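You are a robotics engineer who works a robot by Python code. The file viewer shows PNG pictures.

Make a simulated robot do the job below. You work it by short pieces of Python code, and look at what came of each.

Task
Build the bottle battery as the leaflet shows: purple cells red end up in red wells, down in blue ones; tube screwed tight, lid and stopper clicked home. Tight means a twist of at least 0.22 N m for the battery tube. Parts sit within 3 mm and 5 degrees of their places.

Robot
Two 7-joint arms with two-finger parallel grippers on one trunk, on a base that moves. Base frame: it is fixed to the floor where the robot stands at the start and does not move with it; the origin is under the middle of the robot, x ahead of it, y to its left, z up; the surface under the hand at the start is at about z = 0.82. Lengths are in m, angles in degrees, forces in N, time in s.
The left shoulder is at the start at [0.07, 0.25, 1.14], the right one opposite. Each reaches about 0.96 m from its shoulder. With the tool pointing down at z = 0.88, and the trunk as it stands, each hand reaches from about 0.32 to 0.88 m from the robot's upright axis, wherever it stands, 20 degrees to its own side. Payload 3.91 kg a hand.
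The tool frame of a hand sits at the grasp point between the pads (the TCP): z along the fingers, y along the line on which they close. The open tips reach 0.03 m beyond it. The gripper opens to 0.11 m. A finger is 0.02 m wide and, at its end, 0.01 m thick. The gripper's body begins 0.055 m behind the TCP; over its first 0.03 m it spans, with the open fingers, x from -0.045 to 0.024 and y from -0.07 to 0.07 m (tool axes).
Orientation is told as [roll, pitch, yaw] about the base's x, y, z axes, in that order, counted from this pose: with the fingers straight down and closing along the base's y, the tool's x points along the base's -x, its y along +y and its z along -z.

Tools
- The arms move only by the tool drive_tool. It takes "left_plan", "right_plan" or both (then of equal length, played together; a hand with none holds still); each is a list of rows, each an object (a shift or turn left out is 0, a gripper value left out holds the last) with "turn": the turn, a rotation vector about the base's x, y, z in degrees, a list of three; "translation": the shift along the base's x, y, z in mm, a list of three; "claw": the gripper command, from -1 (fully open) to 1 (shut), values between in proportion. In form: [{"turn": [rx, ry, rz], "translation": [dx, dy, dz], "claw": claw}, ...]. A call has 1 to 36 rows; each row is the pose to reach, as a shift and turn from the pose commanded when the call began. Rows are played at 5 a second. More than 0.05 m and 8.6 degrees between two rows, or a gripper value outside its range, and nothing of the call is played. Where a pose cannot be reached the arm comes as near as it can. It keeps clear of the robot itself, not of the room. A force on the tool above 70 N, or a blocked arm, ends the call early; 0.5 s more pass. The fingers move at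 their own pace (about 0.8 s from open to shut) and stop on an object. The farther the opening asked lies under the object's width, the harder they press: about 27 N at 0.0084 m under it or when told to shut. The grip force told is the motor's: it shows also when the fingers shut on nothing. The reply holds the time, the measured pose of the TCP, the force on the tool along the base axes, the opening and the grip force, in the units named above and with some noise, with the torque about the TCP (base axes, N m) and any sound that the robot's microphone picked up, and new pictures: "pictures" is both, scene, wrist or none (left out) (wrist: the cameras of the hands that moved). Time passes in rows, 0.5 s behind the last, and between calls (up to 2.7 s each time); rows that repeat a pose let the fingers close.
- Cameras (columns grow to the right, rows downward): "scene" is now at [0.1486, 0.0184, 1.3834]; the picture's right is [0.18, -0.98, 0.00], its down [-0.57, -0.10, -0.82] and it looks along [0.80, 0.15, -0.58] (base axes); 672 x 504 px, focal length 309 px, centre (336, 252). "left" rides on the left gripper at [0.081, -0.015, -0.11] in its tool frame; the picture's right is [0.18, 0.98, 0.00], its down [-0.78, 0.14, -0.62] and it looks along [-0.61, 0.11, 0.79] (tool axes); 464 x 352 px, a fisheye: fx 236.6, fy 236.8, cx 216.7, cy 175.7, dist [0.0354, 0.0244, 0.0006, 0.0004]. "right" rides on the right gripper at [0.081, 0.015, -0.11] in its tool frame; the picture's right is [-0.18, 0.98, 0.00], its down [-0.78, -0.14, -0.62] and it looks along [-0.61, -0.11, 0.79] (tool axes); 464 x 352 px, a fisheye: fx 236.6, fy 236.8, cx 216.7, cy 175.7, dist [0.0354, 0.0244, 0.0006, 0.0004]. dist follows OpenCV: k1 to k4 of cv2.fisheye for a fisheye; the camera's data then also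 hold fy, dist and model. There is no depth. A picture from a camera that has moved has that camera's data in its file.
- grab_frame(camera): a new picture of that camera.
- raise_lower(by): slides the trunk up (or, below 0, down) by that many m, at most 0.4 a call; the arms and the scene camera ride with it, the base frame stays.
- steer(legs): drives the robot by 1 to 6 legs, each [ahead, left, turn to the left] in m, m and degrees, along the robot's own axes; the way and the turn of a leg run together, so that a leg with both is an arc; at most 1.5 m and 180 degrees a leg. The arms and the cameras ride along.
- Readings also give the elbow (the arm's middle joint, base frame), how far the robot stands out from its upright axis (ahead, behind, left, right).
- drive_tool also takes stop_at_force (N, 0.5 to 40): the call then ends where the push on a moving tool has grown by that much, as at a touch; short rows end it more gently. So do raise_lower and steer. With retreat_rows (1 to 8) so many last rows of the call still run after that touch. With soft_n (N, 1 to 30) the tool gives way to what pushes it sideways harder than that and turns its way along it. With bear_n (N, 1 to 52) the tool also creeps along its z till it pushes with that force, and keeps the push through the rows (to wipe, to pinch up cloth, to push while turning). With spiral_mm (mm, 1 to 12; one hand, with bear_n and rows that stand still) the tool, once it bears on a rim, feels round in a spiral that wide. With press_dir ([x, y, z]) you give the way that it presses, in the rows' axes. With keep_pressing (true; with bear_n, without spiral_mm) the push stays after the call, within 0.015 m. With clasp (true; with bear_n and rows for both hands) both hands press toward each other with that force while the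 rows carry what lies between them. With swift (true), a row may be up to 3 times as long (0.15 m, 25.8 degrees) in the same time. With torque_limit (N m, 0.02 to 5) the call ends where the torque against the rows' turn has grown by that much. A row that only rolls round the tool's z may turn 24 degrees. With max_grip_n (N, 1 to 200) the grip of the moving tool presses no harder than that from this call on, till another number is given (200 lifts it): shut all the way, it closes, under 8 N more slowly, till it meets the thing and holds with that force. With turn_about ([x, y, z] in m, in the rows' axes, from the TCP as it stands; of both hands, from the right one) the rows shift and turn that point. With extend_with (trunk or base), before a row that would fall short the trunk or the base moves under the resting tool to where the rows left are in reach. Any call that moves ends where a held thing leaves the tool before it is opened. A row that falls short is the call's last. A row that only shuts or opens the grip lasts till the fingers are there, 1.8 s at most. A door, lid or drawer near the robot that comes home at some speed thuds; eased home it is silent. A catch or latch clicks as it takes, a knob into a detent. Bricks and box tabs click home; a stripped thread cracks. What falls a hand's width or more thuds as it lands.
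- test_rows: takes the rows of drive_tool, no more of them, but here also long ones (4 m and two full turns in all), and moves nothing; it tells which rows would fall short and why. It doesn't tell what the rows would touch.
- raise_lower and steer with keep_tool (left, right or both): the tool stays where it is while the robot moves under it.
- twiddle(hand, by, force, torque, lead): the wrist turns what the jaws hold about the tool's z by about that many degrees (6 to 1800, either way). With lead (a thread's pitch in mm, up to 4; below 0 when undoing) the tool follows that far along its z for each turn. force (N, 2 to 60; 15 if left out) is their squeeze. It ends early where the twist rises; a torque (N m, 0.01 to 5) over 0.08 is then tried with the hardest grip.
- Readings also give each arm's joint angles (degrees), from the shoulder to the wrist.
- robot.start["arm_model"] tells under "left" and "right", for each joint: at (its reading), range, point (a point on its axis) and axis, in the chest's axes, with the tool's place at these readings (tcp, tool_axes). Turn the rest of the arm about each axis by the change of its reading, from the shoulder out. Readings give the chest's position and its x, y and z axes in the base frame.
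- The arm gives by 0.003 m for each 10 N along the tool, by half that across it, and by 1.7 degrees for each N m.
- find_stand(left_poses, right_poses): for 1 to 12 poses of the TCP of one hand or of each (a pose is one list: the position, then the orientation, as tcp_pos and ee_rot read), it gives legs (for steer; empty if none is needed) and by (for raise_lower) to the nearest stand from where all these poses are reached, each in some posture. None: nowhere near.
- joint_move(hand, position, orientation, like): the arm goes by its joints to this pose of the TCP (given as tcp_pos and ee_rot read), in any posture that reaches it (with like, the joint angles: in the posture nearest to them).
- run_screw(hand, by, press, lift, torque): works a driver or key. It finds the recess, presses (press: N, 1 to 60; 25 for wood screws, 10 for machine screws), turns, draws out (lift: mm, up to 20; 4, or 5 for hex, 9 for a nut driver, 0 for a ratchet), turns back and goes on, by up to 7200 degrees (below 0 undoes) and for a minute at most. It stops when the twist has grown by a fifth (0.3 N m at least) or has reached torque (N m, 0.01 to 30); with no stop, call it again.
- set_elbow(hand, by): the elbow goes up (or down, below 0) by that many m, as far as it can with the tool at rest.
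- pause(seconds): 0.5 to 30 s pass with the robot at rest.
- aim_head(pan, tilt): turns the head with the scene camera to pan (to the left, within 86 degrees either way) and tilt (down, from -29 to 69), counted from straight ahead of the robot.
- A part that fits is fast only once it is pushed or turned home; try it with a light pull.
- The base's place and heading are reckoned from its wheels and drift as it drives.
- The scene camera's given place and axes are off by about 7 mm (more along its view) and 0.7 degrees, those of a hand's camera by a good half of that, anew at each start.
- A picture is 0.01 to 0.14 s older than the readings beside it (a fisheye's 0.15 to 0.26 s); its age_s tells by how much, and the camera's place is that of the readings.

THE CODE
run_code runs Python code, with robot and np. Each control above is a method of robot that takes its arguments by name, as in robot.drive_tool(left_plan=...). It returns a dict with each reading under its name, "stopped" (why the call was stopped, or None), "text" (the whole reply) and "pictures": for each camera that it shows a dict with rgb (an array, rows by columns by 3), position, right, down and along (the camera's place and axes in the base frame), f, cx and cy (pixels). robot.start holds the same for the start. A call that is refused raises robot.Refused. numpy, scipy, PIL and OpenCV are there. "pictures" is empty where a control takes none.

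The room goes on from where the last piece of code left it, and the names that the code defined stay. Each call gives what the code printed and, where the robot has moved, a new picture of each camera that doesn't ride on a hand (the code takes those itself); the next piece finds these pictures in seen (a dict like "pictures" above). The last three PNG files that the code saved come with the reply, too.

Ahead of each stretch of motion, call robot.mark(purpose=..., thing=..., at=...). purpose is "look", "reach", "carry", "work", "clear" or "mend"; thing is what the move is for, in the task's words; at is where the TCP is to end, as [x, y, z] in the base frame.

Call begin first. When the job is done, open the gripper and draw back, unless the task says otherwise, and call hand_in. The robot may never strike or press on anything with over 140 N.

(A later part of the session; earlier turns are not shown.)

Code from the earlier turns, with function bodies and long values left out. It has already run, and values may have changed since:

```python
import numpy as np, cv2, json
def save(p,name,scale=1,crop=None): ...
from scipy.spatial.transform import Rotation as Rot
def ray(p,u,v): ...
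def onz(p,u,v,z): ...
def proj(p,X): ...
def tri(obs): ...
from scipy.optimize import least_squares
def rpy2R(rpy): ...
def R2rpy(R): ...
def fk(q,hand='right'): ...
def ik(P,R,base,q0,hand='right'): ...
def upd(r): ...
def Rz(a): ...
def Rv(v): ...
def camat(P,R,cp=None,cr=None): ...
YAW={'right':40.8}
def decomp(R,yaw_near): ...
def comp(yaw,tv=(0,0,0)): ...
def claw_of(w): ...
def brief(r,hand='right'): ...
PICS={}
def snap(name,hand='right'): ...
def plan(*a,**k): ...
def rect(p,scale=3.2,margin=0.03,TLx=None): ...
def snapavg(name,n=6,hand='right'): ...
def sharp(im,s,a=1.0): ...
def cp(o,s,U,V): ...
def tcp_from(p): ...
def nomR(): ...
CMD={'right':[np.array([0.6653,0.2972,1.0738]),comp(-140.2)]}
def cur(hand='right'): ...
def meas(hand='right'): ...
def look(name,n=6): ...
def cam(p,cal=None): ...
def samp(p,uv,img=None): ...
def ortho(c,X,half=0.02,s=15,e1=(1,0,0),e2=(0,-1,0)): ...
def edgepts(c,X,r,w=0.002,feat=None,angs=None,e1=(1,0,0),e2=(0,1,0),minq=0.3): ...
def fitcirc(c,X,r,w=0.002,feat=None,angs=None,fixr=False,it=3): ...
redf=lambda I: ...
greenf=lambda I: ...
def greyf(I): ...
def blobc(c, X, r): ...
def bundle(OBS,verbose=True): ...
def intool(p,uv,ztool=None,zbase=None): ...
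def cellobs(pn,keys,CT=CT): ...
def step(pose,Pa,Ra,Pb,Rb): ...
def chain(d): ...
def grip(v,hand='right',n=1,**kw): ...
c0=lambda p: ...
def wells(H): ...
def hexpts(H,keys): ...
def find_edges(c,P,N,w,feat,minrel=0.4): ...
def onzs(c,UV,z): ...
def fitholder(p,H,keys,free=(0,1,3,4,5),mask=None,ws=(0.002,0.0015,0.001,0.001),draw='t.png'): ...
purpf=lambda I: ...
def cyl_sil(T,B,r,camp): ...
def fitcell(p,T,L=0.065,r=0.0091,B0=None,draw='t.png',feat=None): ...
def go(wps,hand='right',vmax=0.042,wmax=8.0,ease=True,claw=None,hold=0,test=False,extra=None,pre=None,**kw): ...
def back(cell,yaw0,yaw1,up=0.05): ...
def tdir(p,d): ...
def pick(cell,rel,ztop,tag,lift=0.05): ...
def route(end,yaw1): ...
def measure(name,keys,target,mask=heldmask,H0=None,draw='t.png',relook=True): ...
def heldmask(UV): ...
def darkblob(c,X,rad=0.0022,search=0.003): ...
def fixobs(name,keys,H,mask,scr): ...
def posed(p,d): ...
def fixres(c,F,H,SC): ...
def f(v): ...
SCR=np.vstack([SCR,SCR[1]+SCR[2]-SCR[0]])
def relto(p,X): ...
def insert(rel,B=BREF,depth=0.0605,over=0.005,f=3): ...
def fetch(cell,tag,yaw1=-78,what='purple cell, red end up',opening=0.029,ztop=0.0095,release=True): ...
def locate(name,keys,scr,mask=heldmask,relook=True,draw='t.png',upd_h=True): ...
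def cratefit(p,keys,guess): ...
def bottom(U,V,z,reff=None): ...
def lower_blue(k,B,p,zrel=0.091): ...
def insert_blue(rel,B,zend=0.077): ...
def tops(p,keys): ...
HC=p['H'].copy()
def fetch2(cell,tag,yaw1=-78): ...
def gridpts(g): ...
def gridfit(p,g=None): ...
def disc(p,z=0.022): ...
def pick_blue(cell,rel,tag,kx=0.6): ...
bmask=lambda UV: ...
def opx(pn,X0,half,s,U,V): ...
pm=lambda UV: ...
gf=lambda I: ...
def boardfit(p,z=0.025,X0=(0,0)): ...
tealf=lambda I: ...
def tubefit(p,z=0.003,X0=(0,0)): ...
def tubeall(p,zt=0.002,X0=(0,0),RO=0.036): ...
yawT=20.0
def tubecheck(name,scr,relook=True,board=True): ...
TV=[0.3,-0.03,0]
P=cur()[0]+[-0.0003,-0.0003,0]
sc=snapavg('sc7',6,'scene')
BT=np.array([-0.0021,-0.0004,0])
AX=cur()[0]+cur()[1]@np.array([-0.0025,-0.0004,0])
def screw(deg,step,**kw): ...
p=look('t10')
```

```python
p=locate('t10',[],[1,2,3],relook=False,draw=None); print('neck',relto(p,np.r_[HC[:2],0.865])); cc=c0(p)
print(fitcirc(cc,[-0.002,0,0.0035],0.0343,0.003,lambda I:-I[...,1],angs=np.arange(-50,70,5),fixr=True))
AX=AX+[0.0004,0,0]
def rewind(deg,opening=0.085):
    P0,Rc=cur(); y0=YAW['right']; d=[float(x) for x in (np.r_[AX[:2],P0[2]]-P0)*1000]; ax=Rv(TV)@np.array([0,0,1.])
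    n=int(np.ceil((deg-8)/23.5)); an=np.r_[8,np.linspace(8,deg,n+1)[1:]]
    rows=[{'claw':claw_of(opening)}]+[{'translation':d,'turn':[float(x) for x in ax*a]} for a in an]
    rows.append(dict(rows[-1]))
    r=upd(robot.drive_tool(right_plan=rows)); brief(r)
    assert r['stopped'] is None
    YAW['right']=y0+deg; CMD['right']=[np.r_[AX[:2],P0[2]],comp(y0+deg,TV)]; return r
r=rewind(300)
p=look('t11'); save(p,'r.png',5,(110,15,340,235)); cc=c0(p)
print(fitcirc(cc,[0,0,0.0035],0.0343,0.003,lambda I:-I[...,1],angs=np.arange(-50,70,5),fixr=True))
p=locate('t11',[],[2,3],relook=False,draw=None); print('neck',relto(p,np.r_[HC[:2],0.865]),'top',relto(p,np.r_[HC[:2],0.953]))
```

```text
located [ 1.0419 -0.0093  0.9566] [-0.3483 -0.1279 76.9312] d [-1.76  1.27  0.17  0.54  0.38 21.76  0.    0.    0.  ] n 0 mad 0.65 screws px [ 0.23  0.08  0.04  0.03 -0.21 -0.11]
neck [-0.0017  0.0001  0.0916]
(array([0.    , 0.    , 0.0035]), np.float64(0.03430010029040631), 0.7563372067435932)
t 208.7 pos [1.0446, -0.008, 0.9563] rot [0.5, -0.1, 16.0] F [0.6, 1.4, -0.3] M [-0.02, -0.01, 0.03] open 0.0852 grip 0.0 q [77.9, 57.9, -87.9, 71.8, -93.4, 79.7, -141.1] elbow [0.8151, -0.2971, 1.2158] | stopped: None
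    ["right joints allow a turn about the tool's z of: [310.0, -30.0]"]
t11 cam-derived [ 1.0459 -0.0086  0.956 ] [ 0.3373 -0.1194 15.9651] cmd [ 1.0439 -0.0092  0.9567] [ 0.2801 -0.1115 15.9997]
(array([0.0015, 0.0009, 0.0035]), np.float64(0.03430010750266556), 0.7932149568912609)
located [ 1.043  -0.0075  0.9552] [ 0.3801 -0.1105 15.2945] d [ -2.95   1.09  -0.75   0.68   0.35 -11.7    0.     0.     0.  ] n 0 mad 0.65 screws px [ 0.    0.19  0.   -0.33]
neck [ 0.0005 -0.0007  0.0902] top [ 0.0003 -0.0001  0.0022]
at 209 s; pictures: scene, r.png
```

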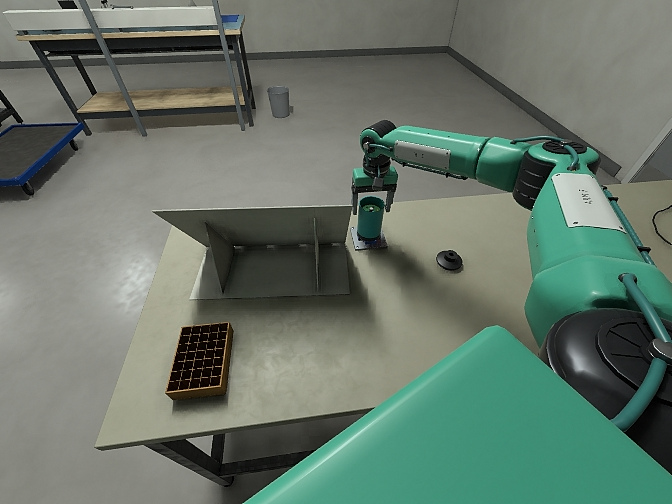

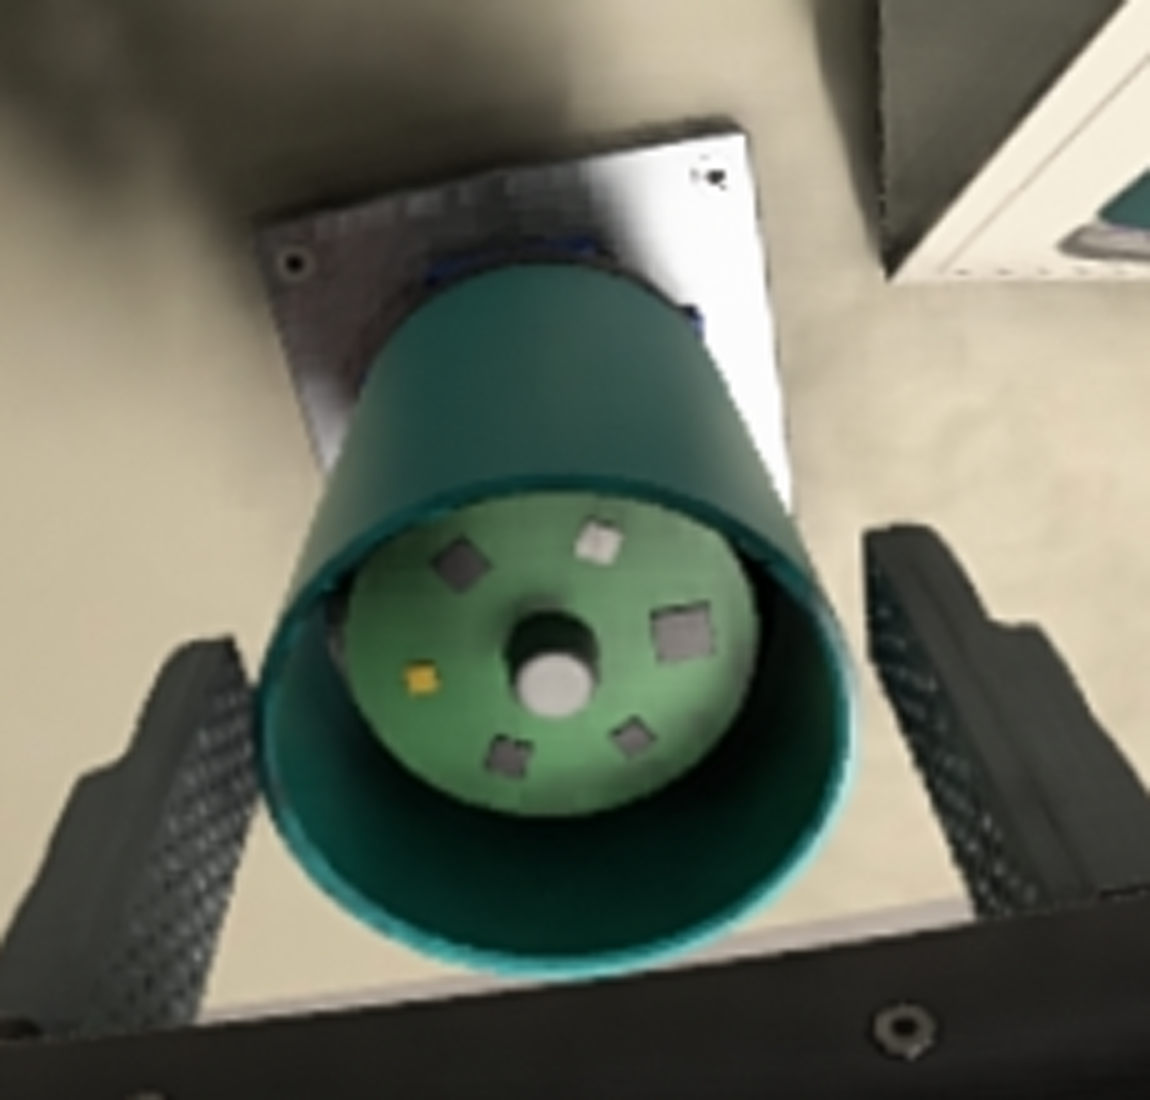

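```python
BT=np.array([0.0002,-0.0002,0]); TV=[0.1,0.05,0]; AX=cur()[0]+cur()[1]@BT
r=grip(1.0)
r=screw(252,7,bear_n=4,torque_limit=0.12)
p=look('t12'); save(p,'r.png',6,(120,15,320,185)); print(proj(cam(p),SCR))
```

```text
t 210.0 pos [1.0449, -0.0081, 0.9561] rot [0.3, 0.0, 15.8] F [0.1, -0.2, 0.1] M [0.0, 0.01, -0.02] open 0.0724 grip 13.6 q [77.9, 57.8, -87.9, 71.6, -93.3, 79.9, -141.0] elbow [0.8122, -0.2949, 1.212] | stopped: None
    ["right joints allow a turn about the tool's z of: [310.0, -30.0]"]
t 217.7 pos [1.0432, -0.0079, 0.953] rot [-0.1, 0.1, 124.0] F [1.0, -0.6, 2.9] M [-0.04, 0.01, 0.05] open 0.0722 grip 12.7 q [71.4, 57.3, -77.7, 71.7, -98.6, 83.4, 110.7] elbow [0.8086, -0.2969, 1.1901] | stopped: None
    ["right joints allow a turn about the tool's z of: [60.0, -280.0]"]
yaw -236.0 measured -235.9999127334931
t12 cam-derived [ 1.0448 -0.0074  0.9548] [ -0.2351   0.0271 123.8813] cmd [ 1.0435 -0.0094  0.953 ] [ -0.0145  -0.1109 124.    ]
[[178.4026 128.2644]
 [183.4696  52.2888]
 [252.1543 136.9552]
 [268.7356  64.1974]]
at 218 s; pictures: scene, r.png
```

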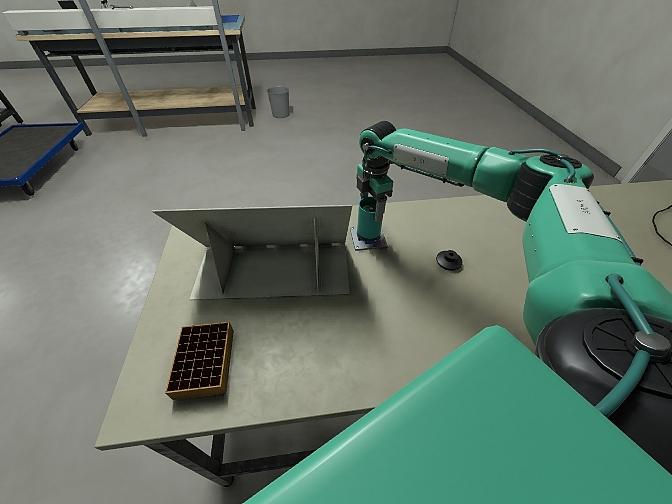

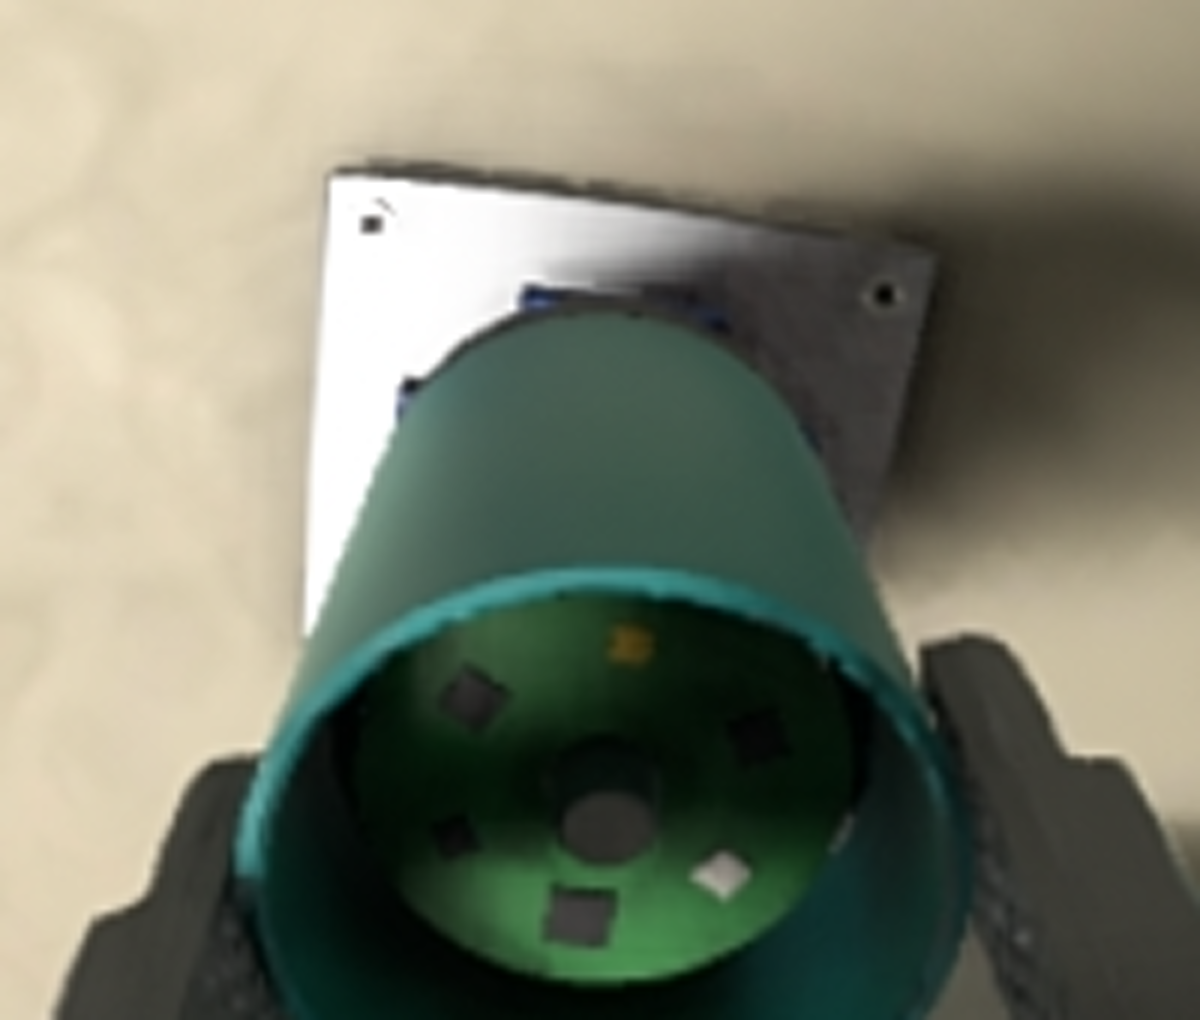

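```python
def locate_y(name,scr,relook=True):
    """as locate, by the screws alone, with the yaw left loose"""
    p=look(name) if relook else PICS[name]; p0=dict(zip(('P','R'),tcp_from(p))); d=np.zeros(6); d[:3]=((p['cmd'][0]-p0['P'])*1e3)/2; dm=d.copy()
    for w in (0.004,0.002,0.002):
        c=cam(posed(p0,d)|{'rgb':p['rgb']}); F=dict(keys=[],ok=np.zeros(1,bool),scr={i:proj(c,darkblob(c,SCR[i],search=w))[0] for i in scr})
        s=least_squares(lambda d:np.r_[fixres(cam(posed(p0,d)),F,HC,SCR),(d[:3]-dm[:3])/1.5,d[3:5]/2.0,d[5]/20],d); d=s.x
    p.update(posed(p0,d)); print('located',p['P'],R2rpy(p['R']),'d',np.round(d,2),np.round(s.fun[:2*len(scr)]*0.15,2)); return p
for n,scr in (('t8',[2,3]),('t9',[0,1,3]),('t10',[1,2,3]),('t11',[2,3]),('t12',[1,3])): locate_y(n,scr,False)
r=screw(52,5,bear_n=4,torque_limit=0.12)
p=look('t13'); save(p,'r.png',6,(120,15,320,185))
```

```text
located [ 1.0403 -0.0082  0.9584] [ 0.1605  0.1835 19.93  ] d [-2.48  1.87 -0.37  0.4   0.35  2.6 ] [ 0.01 -0.02  0.01  0.  ]
located [ 1.0449 -0.009   0.9567] [ -0.2514   0.0177 164.9976] d [-2.61 -0.9  -1.82  0.32  0.27 25.77] [ 0.05  0.07  0.03 -0.06 -0.08 -0.  ]
located [ 1.0419 -0.0093  0.9565] [-0.315  -0.1413 77.0509] d [-1.71  1.27  0.02  0.9   0.89 23.86] [ 0.15 -0.   -0.    0.14 -0.12 -0.12]
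located [ 1.043  -0.0077  0.955 ] [ 0.3622 -0.1051 14.943 ] d [ -2.91   0.89  -0.95   0.35   0.36 -17.84] [-0.02 -0.    0.03 -0.02]
located [ 1.0429 -0.0077  0.9545] [ -0.2254   0.0128 123.8702] d [-1.9  -0.32 -0.32  0.11  0.28 -0.2 ] [-0.01  0.01  0.02  0.  ]
t 220.3 pos [1.0427, -0.0079, 0.9528] rot [-0.4, -0.1, 71.7] F [2.0, -1.0, 5.2] M [0.03, -0.05, 0.06] open 0.0722 grip 13.0 q [69.8, 57.1, -75.0, 71.9, -100.0, 84.2, 163.0] elbow [0.8096, -0.2961, 1.1835] | stopped: None
    ["right joints allow a turn about the tool's z of: [10.0, -330.0]"]
yaw -288.0 measured -288.30034906735676
t13 cam-derived [ 1.0444 -0.0076  0.9545] [-0.4013 -0.1653 71.683 ] cmd [ 1.0437 -0.0092  0.9528] [ 0.0785 -0.0797 71.9999]
at 220 s; pictures: scene, r.png
```

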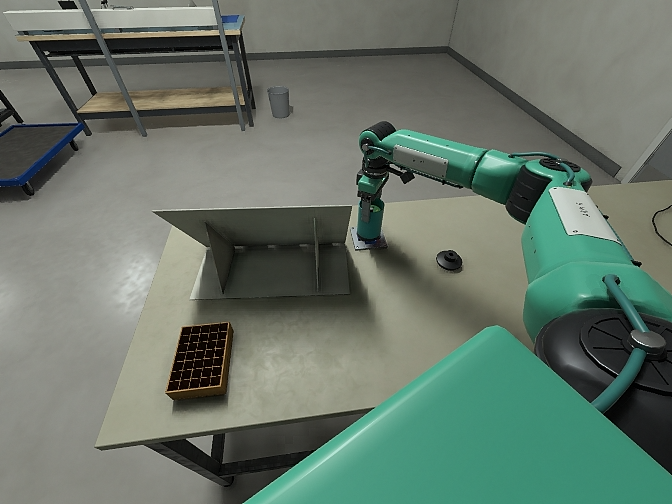

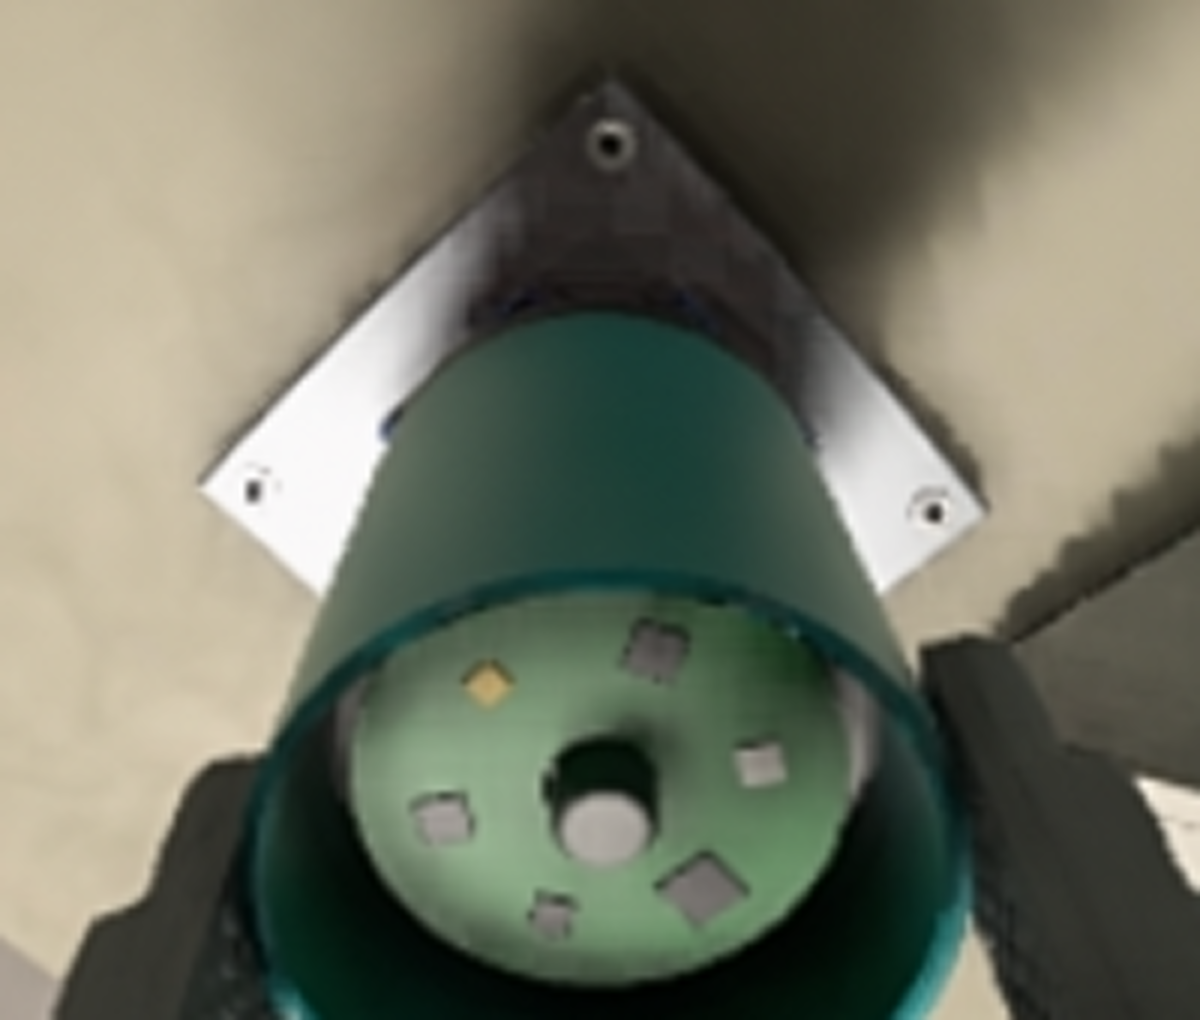

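```python
import inspect
robot.mark(purpose='work',thing='battery tube',at=[1.0438,-0.0095,0.952])
rewind(300)
r=grip(1.0,max_grip_n=200)
r=screw(300,10,bear_n=4,torque_limit=0.12)
print(r['text'])
```

```text
t 225.5 pos [1.0428, -0.0072, 0.9486] rot [-0.1, 0.3, 11.8] F [-0.7, -0.7, 0.6] M [-0.01, -0.04, 0.01] open 0.0854 grip 0.1 q [73.8, 57.4, -82.2, 71.4, -96.4, 81.7, -136.9] elbow [0.8152, -0.2984, 1.1991] | stopped: None
    ["right joints allow a turn about the tool's z of: [310.0, -30.0]"]
t 226.5 pos [1.0424, -0.0084, 0.9511] rot [-0.2, 0.3, 11.8] F [1.2, -1.0, 0.4] M [0.01, -0.01, -0.02] open 0.0723 grip 27.2 q [73.9, 57.3, -82.2, 71.3, -96.4, 81.9, -136.9] elbow [0.8138, -0.298, 1.2] | stopped: None
    ["right joints allow a turn about the tool's z of: [310.0, -30.0]"]
t 229.2 pos [1.043, -0.0072, 0.9515] rot [0.0, 0.3, -82.6] F [0.7, 0.1, 0.0] M [-0.02, -0.02, -0.2] open 0.0723 grip 26.6 q [71.2, 57.1, -77.8, 71.4, -98.3, 82.8, -42.9] elbow [0.8088, -0.2984, 1.1898] | stopped: stopped in row 11 (right hand): the torque grew by the amount asked; the commanded pose is now the measured one
    ["right joints allow a turn about the tool's z of: [210.0, -120.0]", 'stopped in row 11 (right hand): the torque grew by the amount asked; the commanded pose is now the measured one']
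yaw -82.60000000000001 measured -82.60000000000001
time: 229.2
left_tcp_pos: [0.3441, 0.4667, 1.2616]
left_ee_rot: [0.0, 0.1, 40.8]
left_contact_force: [0.4, -0.8, 0.2]
left_moment: [0.01, -0.02, -0.01]
left_opening: 0.1096
left_finger_force: 0.0
left_joint angles: [97.3, 63.1, -65.4, 120.8, 110.1, -114.4, 62.8]
left_elbow: [0.0208, 0.5719, 1.2937]
right_tcp_pos: [1.043, -0.0072, 0.9515]
right_ee_rot: [0.0, 0.3, -82.6]
right_contact_force: [0.7, 0.1, 0.0]
right_moment: [-0.02, -0.02, -0.2]
right_opening: 0.0723
right_finger_force: 26.6
right_joint angles: [71.2, 57.1, -77.8, 71.4, -98.3, 82.8, -42.9]
right_elbow: [0.8088, -0.2984, 1.1898]
right joints allow a turn about the tool's z of: [210.0, -120.0]
trunk travel left (down, up): [-0.696, 0.244]
robot x, y, heading: [0.2138, -0.0563, 40.9]
stands out: [0.74, 0.29, 0.678, 0.649]
chest position: [0.2171, -0.0518, 1.2604]
chest axes: [[0.7562, 0.6543, -0.0036], [-0.6543, 0.7562, 0.0003], [0.0029, 0.0021, 1.0]]
head pan, tilt: [-32.1, 46.1]
stopped in row 11 (right hand): the torque grew by the amount asked; the commanded pose is now the measured one
at 229 s; pictures: scene
```

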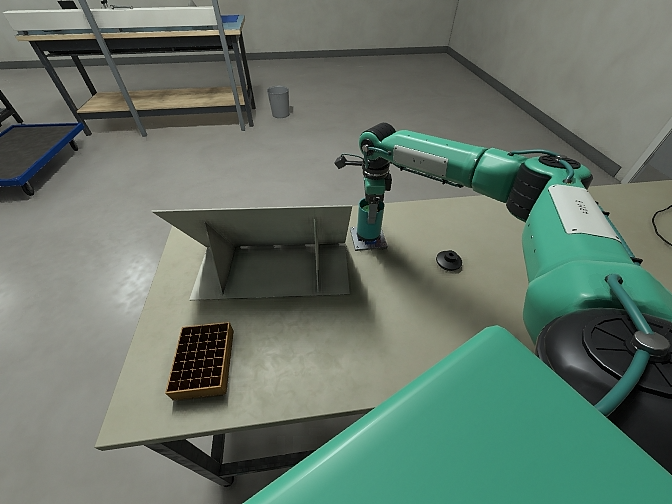

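```python
r=upd(robot.pause(seconds=0.5)); brief(r)
p=look('tight0'); save(p,'tight0.png',2)
s=snapavg('s_t0',6,'scene'); save(s,'s_t0.png',6,(330,170,410,260))
```

```text
t 229.7 pos [1.0431, -0.0072, 0.9515] rot [-0.1, 0.3, -82.5] F [0.9, 0.0, 0.7] M [-0.01, 0.03, -0.24] open 0.0723 grip 27.2 q [71.2, 57.1, -77.8, 71.4, -98.3, 82.8, -42.9] elbow [0.8088, -0.2984, 1.1898] | stopped: None
tight0 cam-derived [ 1.0442 -0.0071  0.951 ] [  0.0036   0.1785 -82.5501] cmd [ 1.044  -0.0096  0.9515] [ -0.0367   0.1056 -82.6   ]
at 230 s; pictures: scene, tight0.png, s_t0.png
```

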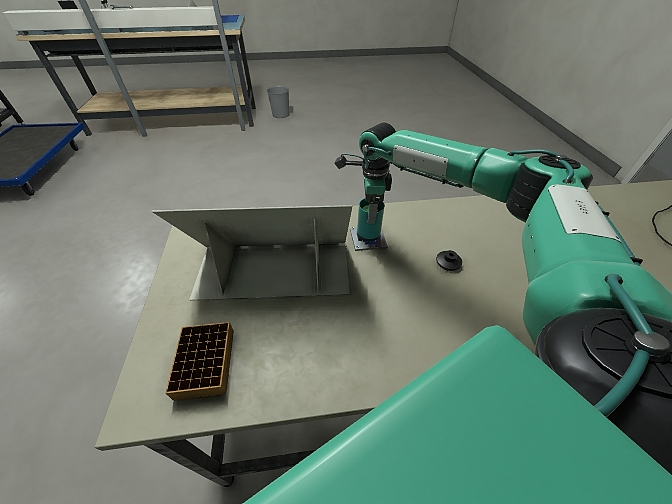

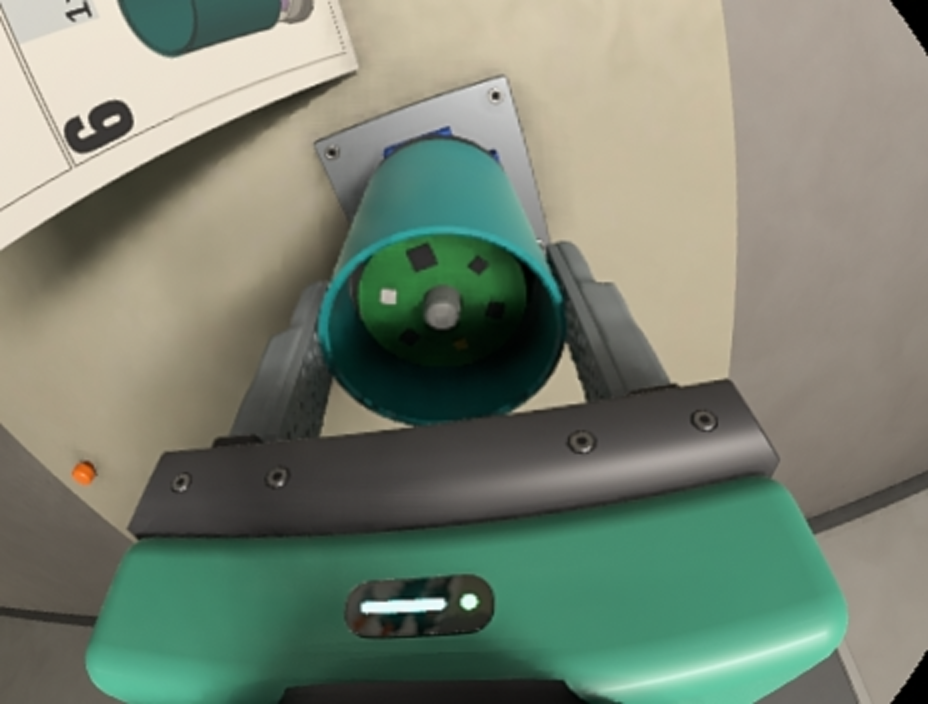

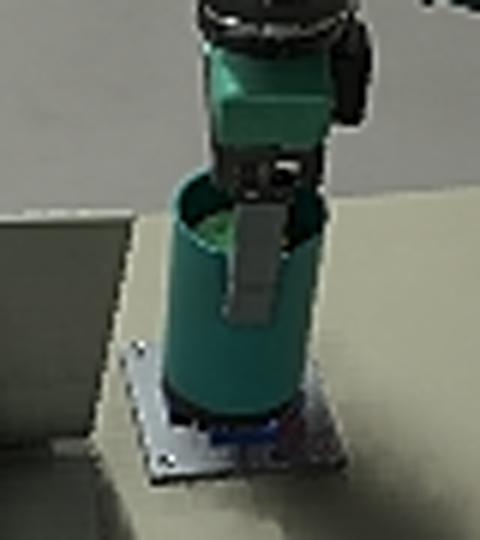

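```python
def nudge(a,n=3,hold=3,**kw):
    rows=[{'turn':[0,0,-float(a*(i+1)/n)]} for i in range(n)]; rows+=[dict(rows[-1])]*hold
    r=upd(robot.drive_tool(right_plan=rows,**kw)); brief(r); return r
r=nudge(0.9); print(r['text'])
```

```text
t 231.4 pos [1.0434, -0.0078, 0.9512] rot [-0.1, 0.5, -83.1] F [-0.2, 1.5, 0.7] M [0.08, -0.02, 0.03] open 0.0723 grip 26.4 q [71.1, 57.2, -77.7, 71.3, -98.1, 82.8, -42.6] elbow [0.8094, -0.2975, 1.1899] | stopped: None
    ["right joints allow a turn about the tool's z of: [210.0, -130.0]"]
time: 231.4
left_tcp_pos: [0.3442, 0.4669, 1.2616]
left_ee_rot: [0.0, 0.1, 40.8]
left_contact_force: [0.1, 0.0, -0.6]
left_mean force: [-0.11, 0.08, 0.06]
left_moment: [-0.03, 0.0, -0.01]
left_opening: 0.1096
left_finger_force: 0.0
left_joint angles: [97.3, 63.1, -65.4, 120.8, 110.1, -114.4, 62.8]
left_elbow: [0.0224, 0.5732, 1.2952]
right_tcp_pos: [1.0434, -0.0078, 0.9512]
right_ee_rot: [-0.1, 0.5, -83.1]
right_contact_force: [-0.2, 1.5, 0.7]
right_mean force: [-0.01, 1.39, -0.12]
right_moment: [0.08, -0.02, 0.03]
right_opening: 0.0723
right_finger_force: 26.4
right_joint angles: [71.1, 57.2, -77.7, 71.3, -98.1, 82.8, -42.6]
right_elbow: [0.8094, -0.2975, 1.1899]
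right joints allow a turn about the tool's z of: [210.0, -130.0]
trunk travel left (down, up): [-0.696, 0.244]
robot x, y, heading: [0.2138, -0.0563, 40.9]
stands out: [0.741, 0.29, 0.678, 0.649]
chest position: [0.2174, -0.0515, 1.2604]
chest axes: [[0.756, 0.6545, -0.0039], [-0.6545, 0.756, 0.0003], [0.0032, 0.0023, 1.0]]
head pan, tilt: [-32.1, 46.1]
at 231 s; pictures: scene
```

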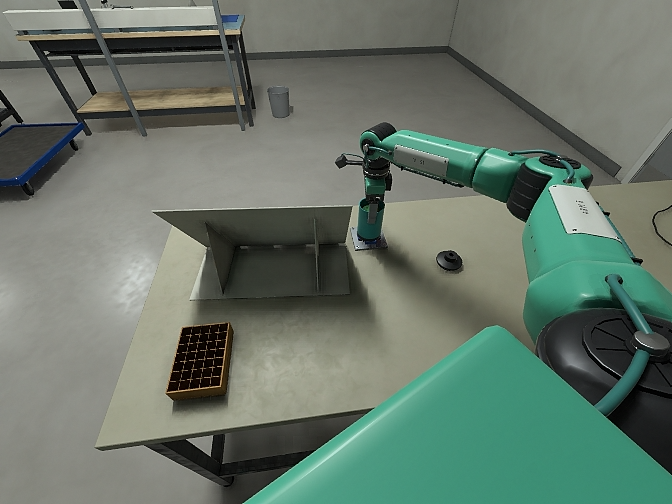

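```python
r=nudge(1.2)
```

```text
t 232.7 pos [1.0435, -0.0076, 0.9512] rot [-0.1, 0.3, -84.2] F [0.5, -0.7, -0.6] M [-0.02, 0.05, 0.0] open 0.0723 grip 26.6 q [71.2, 57.1, -77.7, 71.3, -98.2, 82.9, -41.5] elbow [0.8123, -0.2954, 1.1913] | stopped: None
    ["right joints allow a turn about the tool's z of: [210.0, -130.0]"]
at 233 s; pictures: scene
```

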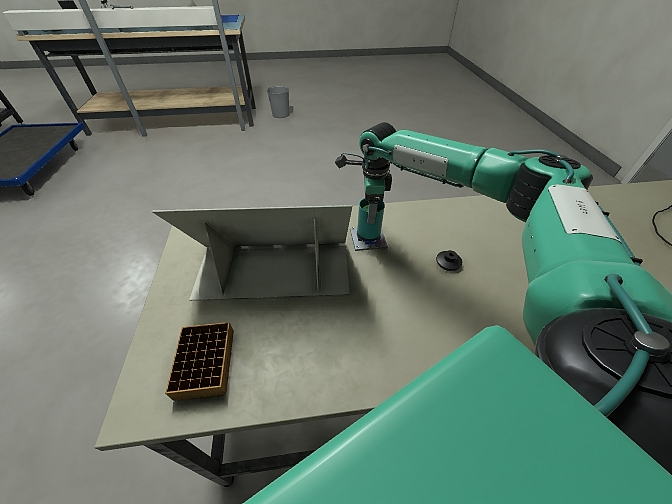

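```python
r=nudge(30,n=36,hold=0,torque_limit=0.28); print(r['stopped'])
```

```text
t 235.5 pos [1.0431, -0.0073, 0.9511] rot [-0.1, 0.3, -89.0] F [1.5, 1.2, 1.0] M [0.02, 0.01, -0.03] open 0.0723 grip 27.2 q [71.0, 57.1, -77.5, 71.3, -98.4, 82.9, -36.5] elbow [0.8096, -0.2984, 1.1911] | stopped: stopped in row 8 (right hand): the torque grew by the amount asked; the commanded pose is now the measured one
    ["right joints allow a turn about the tool's z of: [210.0, -130.0]", 'stopped in row 8 (right hand): the torque grew by the amount asked; the commanded pose is now the measured one']
stopped in row 8 (right hand): the torque grew by the amount asked; the commanded pose is now the measured one
at 235 s; pictures: scene
```

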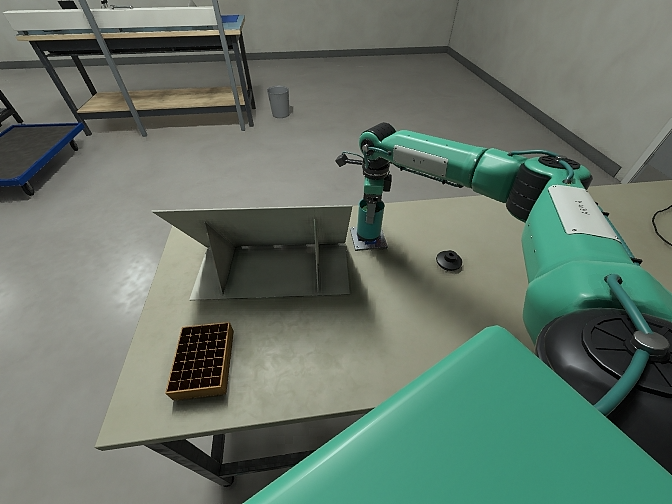

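```python
pa=look('tight1',4)
r=nudge(1.5)
pb=look('tight2',4); save(pb,'tight2.png',2)
```

```text
tight1 cam-derived [ 1.0444 -0.008   0.9515] [ -0.0349   0.3    -89.0476] cmd [ 1.044  -0.0096  0.9515] [ -0.0367   0.1056 -82.6   ]
t 236.7 pos [1.0426, -0.0071, 0.9509] rot [0.3, 0.3, -89.7] F [1.9, -0.6, 1.9] M [0.0, 0.01, 0.26] open 0.0723 grip 26.9 q [70.9, 57.3, -77.5, 71.8, -98.7, 82.7, -35.5] elbow [0.8091, -0.2959, 1.1885] | stopped: None
    ["right joints allow a turn about the tool's z of: [210.0, -130.0]"]
tight2 cam-derived [ 1.0435 -0.0076  0.9511] [  0.2496   0.289  -89.8524] cmd [ 1.044  -0.0096  0.9515] [ -0.0367   0.1056 -82.6   ]
at 237 s; pictures: scene, tight2.png
```

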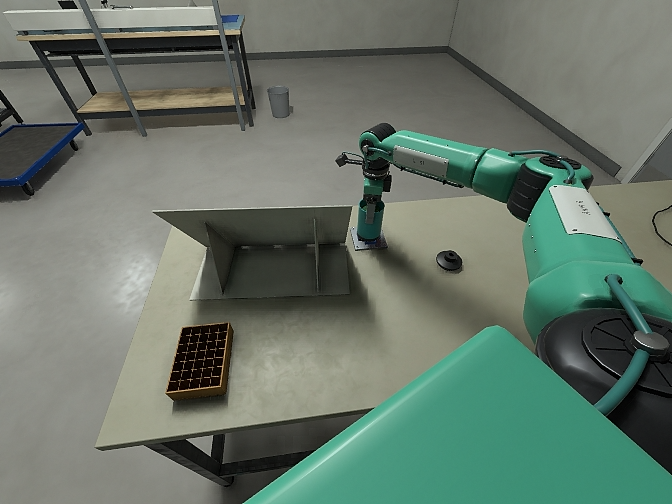

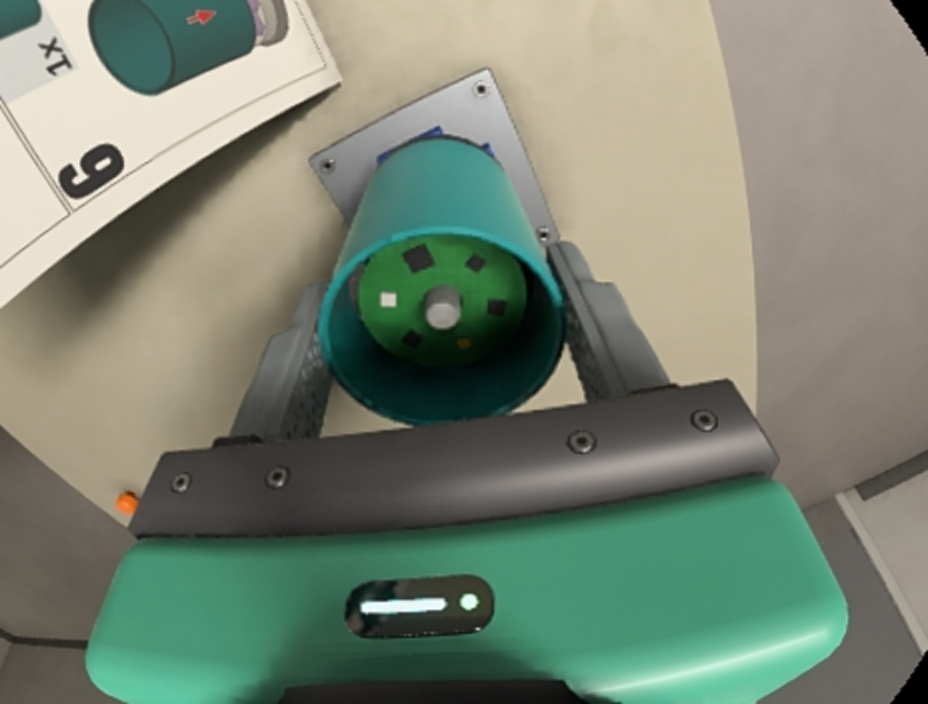

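```python
r=nudge(0.5,n=2,hold=2)
pc=look('tight3',4)
for n in ['tight0','tight1','tight2','tight3']:
    im=PICS[n]['rgb'].astype(float)
    # white chip and post
    sub=im[140:160,185:205].min(2); w=np.clip(sub-120,0,None); yy,xx=np.mgrid[140:160,185:205]
    print(n,(w*xx).sum()/w.sum(),(w*yy).sum()/w.sum())
```

```text
t 237.6 pos [1.0428, -0.0071, 0.9509] rot [0.1, 0.3, -90.3] F [0.7, -0.7, 0.4] M [-0.02, 0.04, 0.33] open 0.0723 grip 26.5 q [70.9, 57.2, -77.5, 71.7, -98.7, 82.8, -35.1] elbow [0.8091, -0.2959, 1.1885] | stopped: None
    ["right joints allow a turn about the tool's z of: [210.0, -130.0]"]
tight3 cam-derived [ 1.0431 -0.0075  0.9517] [  0.2385   0.2601 -90.2531] cmd [ 1.044  -0.0096  0.9515] [ -0.0367   0.1056 -82.6   ]
tight0 193.8892114175133 147.8238993710692
tight1 193.8328942416259 149.39066616484757
tight2 193.8843861740167 149.46046881207786
tight3 193.8179249091643 149.57004440855874
at 238 s; pictures: scene
```

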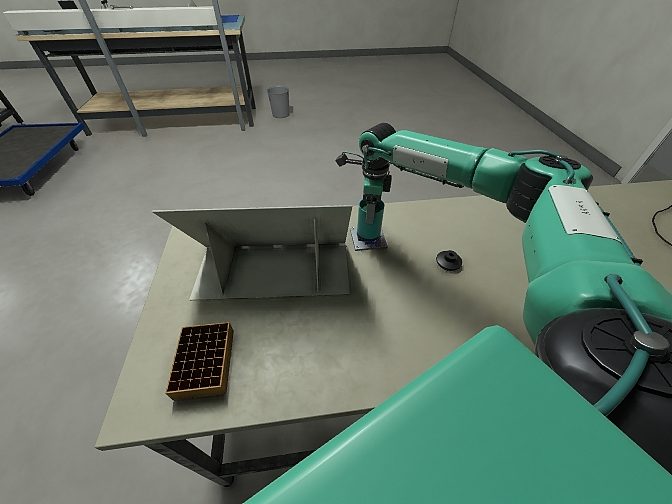

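```python
CMD['right']=list(meas()); YAW['right']=decomp(CMD['right'][1],-90)[0]
print(list(PICS.keys()))
s=snapavg('s_lid',12,'scene'); save(s,'s_lid.png',14,(425,238,475,282))
L0=np.array([0.985,-0.24,0.83])
for n,p in PICS.items():
    try:
        c=cam(p); uv=proj(c,L0); 
        if p['rgb'].shape[1]==464 and 10<uv[0]<454 and 10<uv[1]<340: print(n,np.round(uv),np.round(np.linalg.norm(np.array(p['position'])-L0),3))
    except Exception as e: print(n,e)
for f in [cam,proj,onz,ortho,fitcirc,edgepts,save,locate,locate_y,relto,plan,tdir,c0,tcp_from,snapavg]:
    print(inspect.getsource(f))
```

```text
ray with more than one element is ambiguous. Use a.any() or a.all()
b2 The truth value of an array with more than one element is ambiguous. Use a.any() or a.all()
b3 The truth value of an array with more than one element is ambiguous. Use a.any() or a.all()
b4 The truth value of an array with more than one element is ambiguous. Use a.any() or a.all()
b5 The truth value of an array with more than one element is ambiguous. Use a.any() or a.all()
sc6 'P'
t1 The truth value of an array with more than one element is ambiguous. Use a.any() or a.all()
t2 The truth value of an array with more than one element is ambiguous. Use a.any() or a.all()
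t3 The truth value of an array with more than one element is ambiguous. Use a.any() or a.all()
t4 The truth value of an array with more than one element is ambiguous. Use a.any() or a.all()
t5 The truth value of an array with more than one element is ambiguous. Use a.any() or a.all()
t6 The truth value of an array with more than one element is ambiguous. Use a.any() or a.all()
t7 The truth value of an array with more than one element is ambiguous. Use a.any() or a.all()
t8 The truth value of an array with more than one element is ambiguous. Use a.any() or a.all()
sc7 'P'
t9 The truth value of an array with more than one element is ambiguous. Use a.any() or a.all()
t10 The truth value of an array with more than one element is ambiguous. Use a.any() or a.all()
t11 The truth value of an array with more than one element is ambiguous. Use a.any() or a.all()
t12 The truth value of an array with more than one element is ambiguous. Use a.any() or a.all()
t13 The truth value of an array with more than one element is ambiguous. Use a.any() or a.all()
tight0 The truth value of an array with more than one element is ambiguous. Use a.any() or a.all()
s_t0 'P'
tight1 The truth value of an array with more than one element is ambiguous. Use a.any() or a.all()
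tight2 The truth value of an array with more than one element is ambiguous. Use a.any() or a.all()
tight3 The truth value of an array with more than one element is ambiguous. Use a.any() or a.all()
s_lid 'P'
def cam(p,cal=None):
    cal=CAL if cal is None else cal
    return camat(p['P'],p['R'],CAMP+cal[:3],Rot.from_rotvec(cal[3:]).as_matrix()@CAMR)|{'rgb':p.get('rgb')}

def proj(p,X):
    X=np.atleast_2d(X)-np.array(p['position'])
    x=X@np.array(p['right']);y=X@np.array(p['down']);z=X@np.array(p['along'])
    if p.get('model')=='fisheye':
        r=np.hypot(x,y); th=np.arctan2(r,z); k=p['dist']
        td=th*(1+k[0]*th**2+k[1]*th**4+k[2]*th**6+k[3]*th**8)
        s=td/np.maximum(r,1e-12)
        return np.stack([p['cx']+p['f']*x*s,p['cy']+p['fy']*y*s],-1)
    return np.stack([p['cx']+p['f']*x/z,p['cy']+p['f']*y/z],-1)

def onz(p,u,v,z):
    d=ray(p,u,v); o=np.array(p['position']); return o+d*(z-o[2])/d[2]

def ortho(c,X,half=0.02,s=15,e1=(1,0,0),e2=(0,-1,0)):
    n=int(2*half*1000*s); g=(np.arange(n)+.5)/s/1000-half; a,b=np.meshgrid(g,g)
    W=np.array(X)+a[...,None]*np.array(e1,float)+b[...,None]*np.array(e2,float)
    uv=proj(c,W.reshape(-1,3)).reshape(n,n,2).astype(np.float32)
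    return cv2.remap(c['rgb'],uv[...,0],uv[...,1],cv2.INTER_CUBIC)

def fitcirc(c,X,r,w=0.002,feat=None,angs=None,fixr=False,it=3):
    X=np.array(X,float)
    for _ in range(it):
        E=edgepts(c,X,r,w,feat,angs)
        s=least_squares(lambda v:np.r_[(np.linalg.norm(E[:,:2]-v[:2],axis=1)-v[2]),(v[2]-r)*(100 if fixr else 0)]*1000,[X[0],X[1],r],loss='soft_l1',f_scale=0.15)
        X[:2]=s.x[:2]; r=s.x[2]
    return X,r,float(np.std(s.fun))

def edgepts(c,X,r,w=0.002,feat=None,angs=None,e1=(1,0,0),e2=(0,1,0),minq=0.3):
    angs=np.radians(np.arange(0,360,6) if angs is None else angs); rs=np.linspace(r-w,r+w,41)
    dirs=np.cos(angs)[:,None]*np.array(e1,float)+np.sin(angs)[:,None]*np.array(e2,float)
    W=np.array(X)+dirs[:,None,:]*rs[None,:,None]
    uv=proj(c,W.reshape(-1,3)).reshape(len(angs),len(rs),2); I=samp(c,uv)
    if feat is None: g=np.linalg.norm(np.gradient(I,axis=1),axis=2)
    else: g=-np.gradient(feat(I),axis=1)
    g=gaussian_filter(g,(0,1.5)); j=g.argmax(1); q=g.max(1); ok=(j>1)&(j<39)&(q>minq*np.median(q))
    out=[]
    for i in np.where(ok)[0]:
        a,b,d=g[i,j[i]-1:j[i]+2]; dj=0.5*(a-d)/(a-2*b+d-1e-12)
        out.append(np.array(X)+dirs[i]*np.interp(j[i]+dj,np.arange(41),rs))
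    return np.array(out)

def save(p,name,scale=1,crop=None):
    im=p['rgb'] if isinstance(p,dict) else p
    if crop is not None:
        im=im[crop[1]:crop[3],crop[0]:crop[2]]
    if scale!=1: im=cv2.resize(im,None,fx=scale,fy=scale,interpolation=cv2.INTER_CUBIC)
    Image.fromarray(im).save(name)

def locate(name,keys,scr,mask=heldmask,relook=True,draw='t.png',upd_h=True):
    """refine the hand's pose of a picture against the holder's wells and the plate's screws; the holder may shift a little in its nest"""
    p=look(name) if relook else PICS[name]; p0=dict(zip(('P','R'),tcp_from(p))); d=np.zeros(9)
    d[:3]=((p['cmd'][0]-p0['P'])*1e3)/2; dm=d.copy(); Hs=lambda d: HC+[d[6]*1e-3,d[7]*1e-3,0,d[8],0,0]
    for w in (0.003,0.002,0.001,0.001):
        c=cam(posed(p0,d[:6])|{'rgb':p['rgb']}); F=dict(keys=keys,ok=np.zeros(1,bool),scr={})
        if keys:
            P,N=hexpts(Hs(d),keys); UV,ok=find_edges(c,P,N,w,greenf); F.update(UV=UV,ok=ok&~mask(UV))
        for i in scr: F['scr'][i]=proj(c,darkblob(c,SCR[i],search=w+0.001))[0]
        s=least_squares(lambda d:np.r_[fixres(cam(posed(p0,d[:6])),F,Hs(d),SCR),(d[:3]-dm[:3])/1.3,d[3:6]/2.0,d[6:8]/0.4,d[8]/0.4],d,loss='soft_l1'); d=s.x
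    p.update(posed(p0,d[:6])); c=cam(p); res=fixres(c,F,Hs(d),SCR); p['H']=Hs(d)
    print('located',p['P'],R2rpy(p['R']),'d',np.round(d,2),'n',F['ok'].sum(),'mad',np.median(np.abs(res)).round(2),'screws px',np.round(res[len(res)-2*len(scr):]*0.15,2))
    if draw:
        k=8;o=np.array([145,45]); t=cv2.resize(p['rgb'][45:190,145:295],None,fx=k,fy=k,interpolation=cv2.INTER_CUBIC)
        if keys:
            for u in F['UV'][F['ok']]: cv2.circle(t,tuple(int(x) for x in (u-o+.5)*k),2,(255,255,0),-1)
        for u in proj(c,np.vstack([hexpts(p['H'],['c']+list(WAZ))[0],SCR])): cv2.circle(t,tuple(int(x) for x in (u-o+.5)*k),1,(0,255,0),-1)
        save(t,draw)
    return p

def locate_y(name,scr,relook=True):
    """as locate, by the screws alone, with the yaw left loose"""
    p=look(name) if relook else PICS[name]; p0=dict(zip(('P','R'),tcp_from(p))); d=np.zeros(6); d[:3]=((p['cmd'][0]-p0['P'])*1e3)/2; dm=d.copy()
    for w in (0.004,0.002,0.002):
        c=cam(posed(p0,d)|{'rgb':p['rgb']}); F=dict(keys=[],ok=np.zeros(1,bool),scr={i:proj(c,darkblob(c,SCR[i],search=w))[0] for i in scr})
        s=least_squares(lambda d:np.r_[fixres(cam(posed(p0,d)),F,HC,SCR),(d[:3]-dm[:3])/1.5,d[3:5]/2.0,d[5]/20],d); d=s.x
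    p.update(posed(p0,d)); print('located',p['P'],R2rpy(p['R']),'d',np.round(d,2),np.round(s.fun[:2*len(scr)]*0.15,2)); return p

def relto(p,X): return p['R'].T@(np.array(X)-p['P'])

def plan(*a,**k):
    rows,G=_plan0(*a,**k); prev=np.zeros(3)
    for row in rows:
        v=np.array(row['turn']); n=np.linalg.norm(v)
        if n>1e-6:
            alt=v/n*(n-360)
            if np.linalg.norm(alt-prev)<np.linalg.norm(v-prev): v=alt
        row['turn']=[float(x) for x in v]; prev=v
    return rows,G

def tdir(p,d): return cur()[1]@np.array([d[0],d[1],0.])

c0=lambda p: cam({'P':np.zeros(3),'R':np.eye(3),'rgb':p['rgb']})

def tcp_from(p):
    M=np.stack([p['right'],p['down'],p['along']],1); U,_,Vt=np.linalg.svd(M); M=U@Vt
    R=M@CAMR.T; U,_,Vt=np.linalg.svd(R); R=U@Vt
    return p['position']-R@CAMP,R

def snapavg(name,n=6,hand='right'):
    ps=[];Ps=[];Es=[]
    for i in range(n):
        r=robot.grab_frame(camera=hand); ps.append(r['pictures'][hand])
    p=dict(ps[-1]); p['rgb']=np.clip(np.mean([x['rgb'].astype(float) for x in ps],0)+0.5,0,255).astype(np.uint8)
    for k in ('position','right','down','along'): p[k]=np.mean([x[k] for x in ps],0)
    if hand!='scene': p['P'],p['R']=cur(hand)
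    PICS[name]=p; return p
at 238 s; pictures: s_lid.png
```

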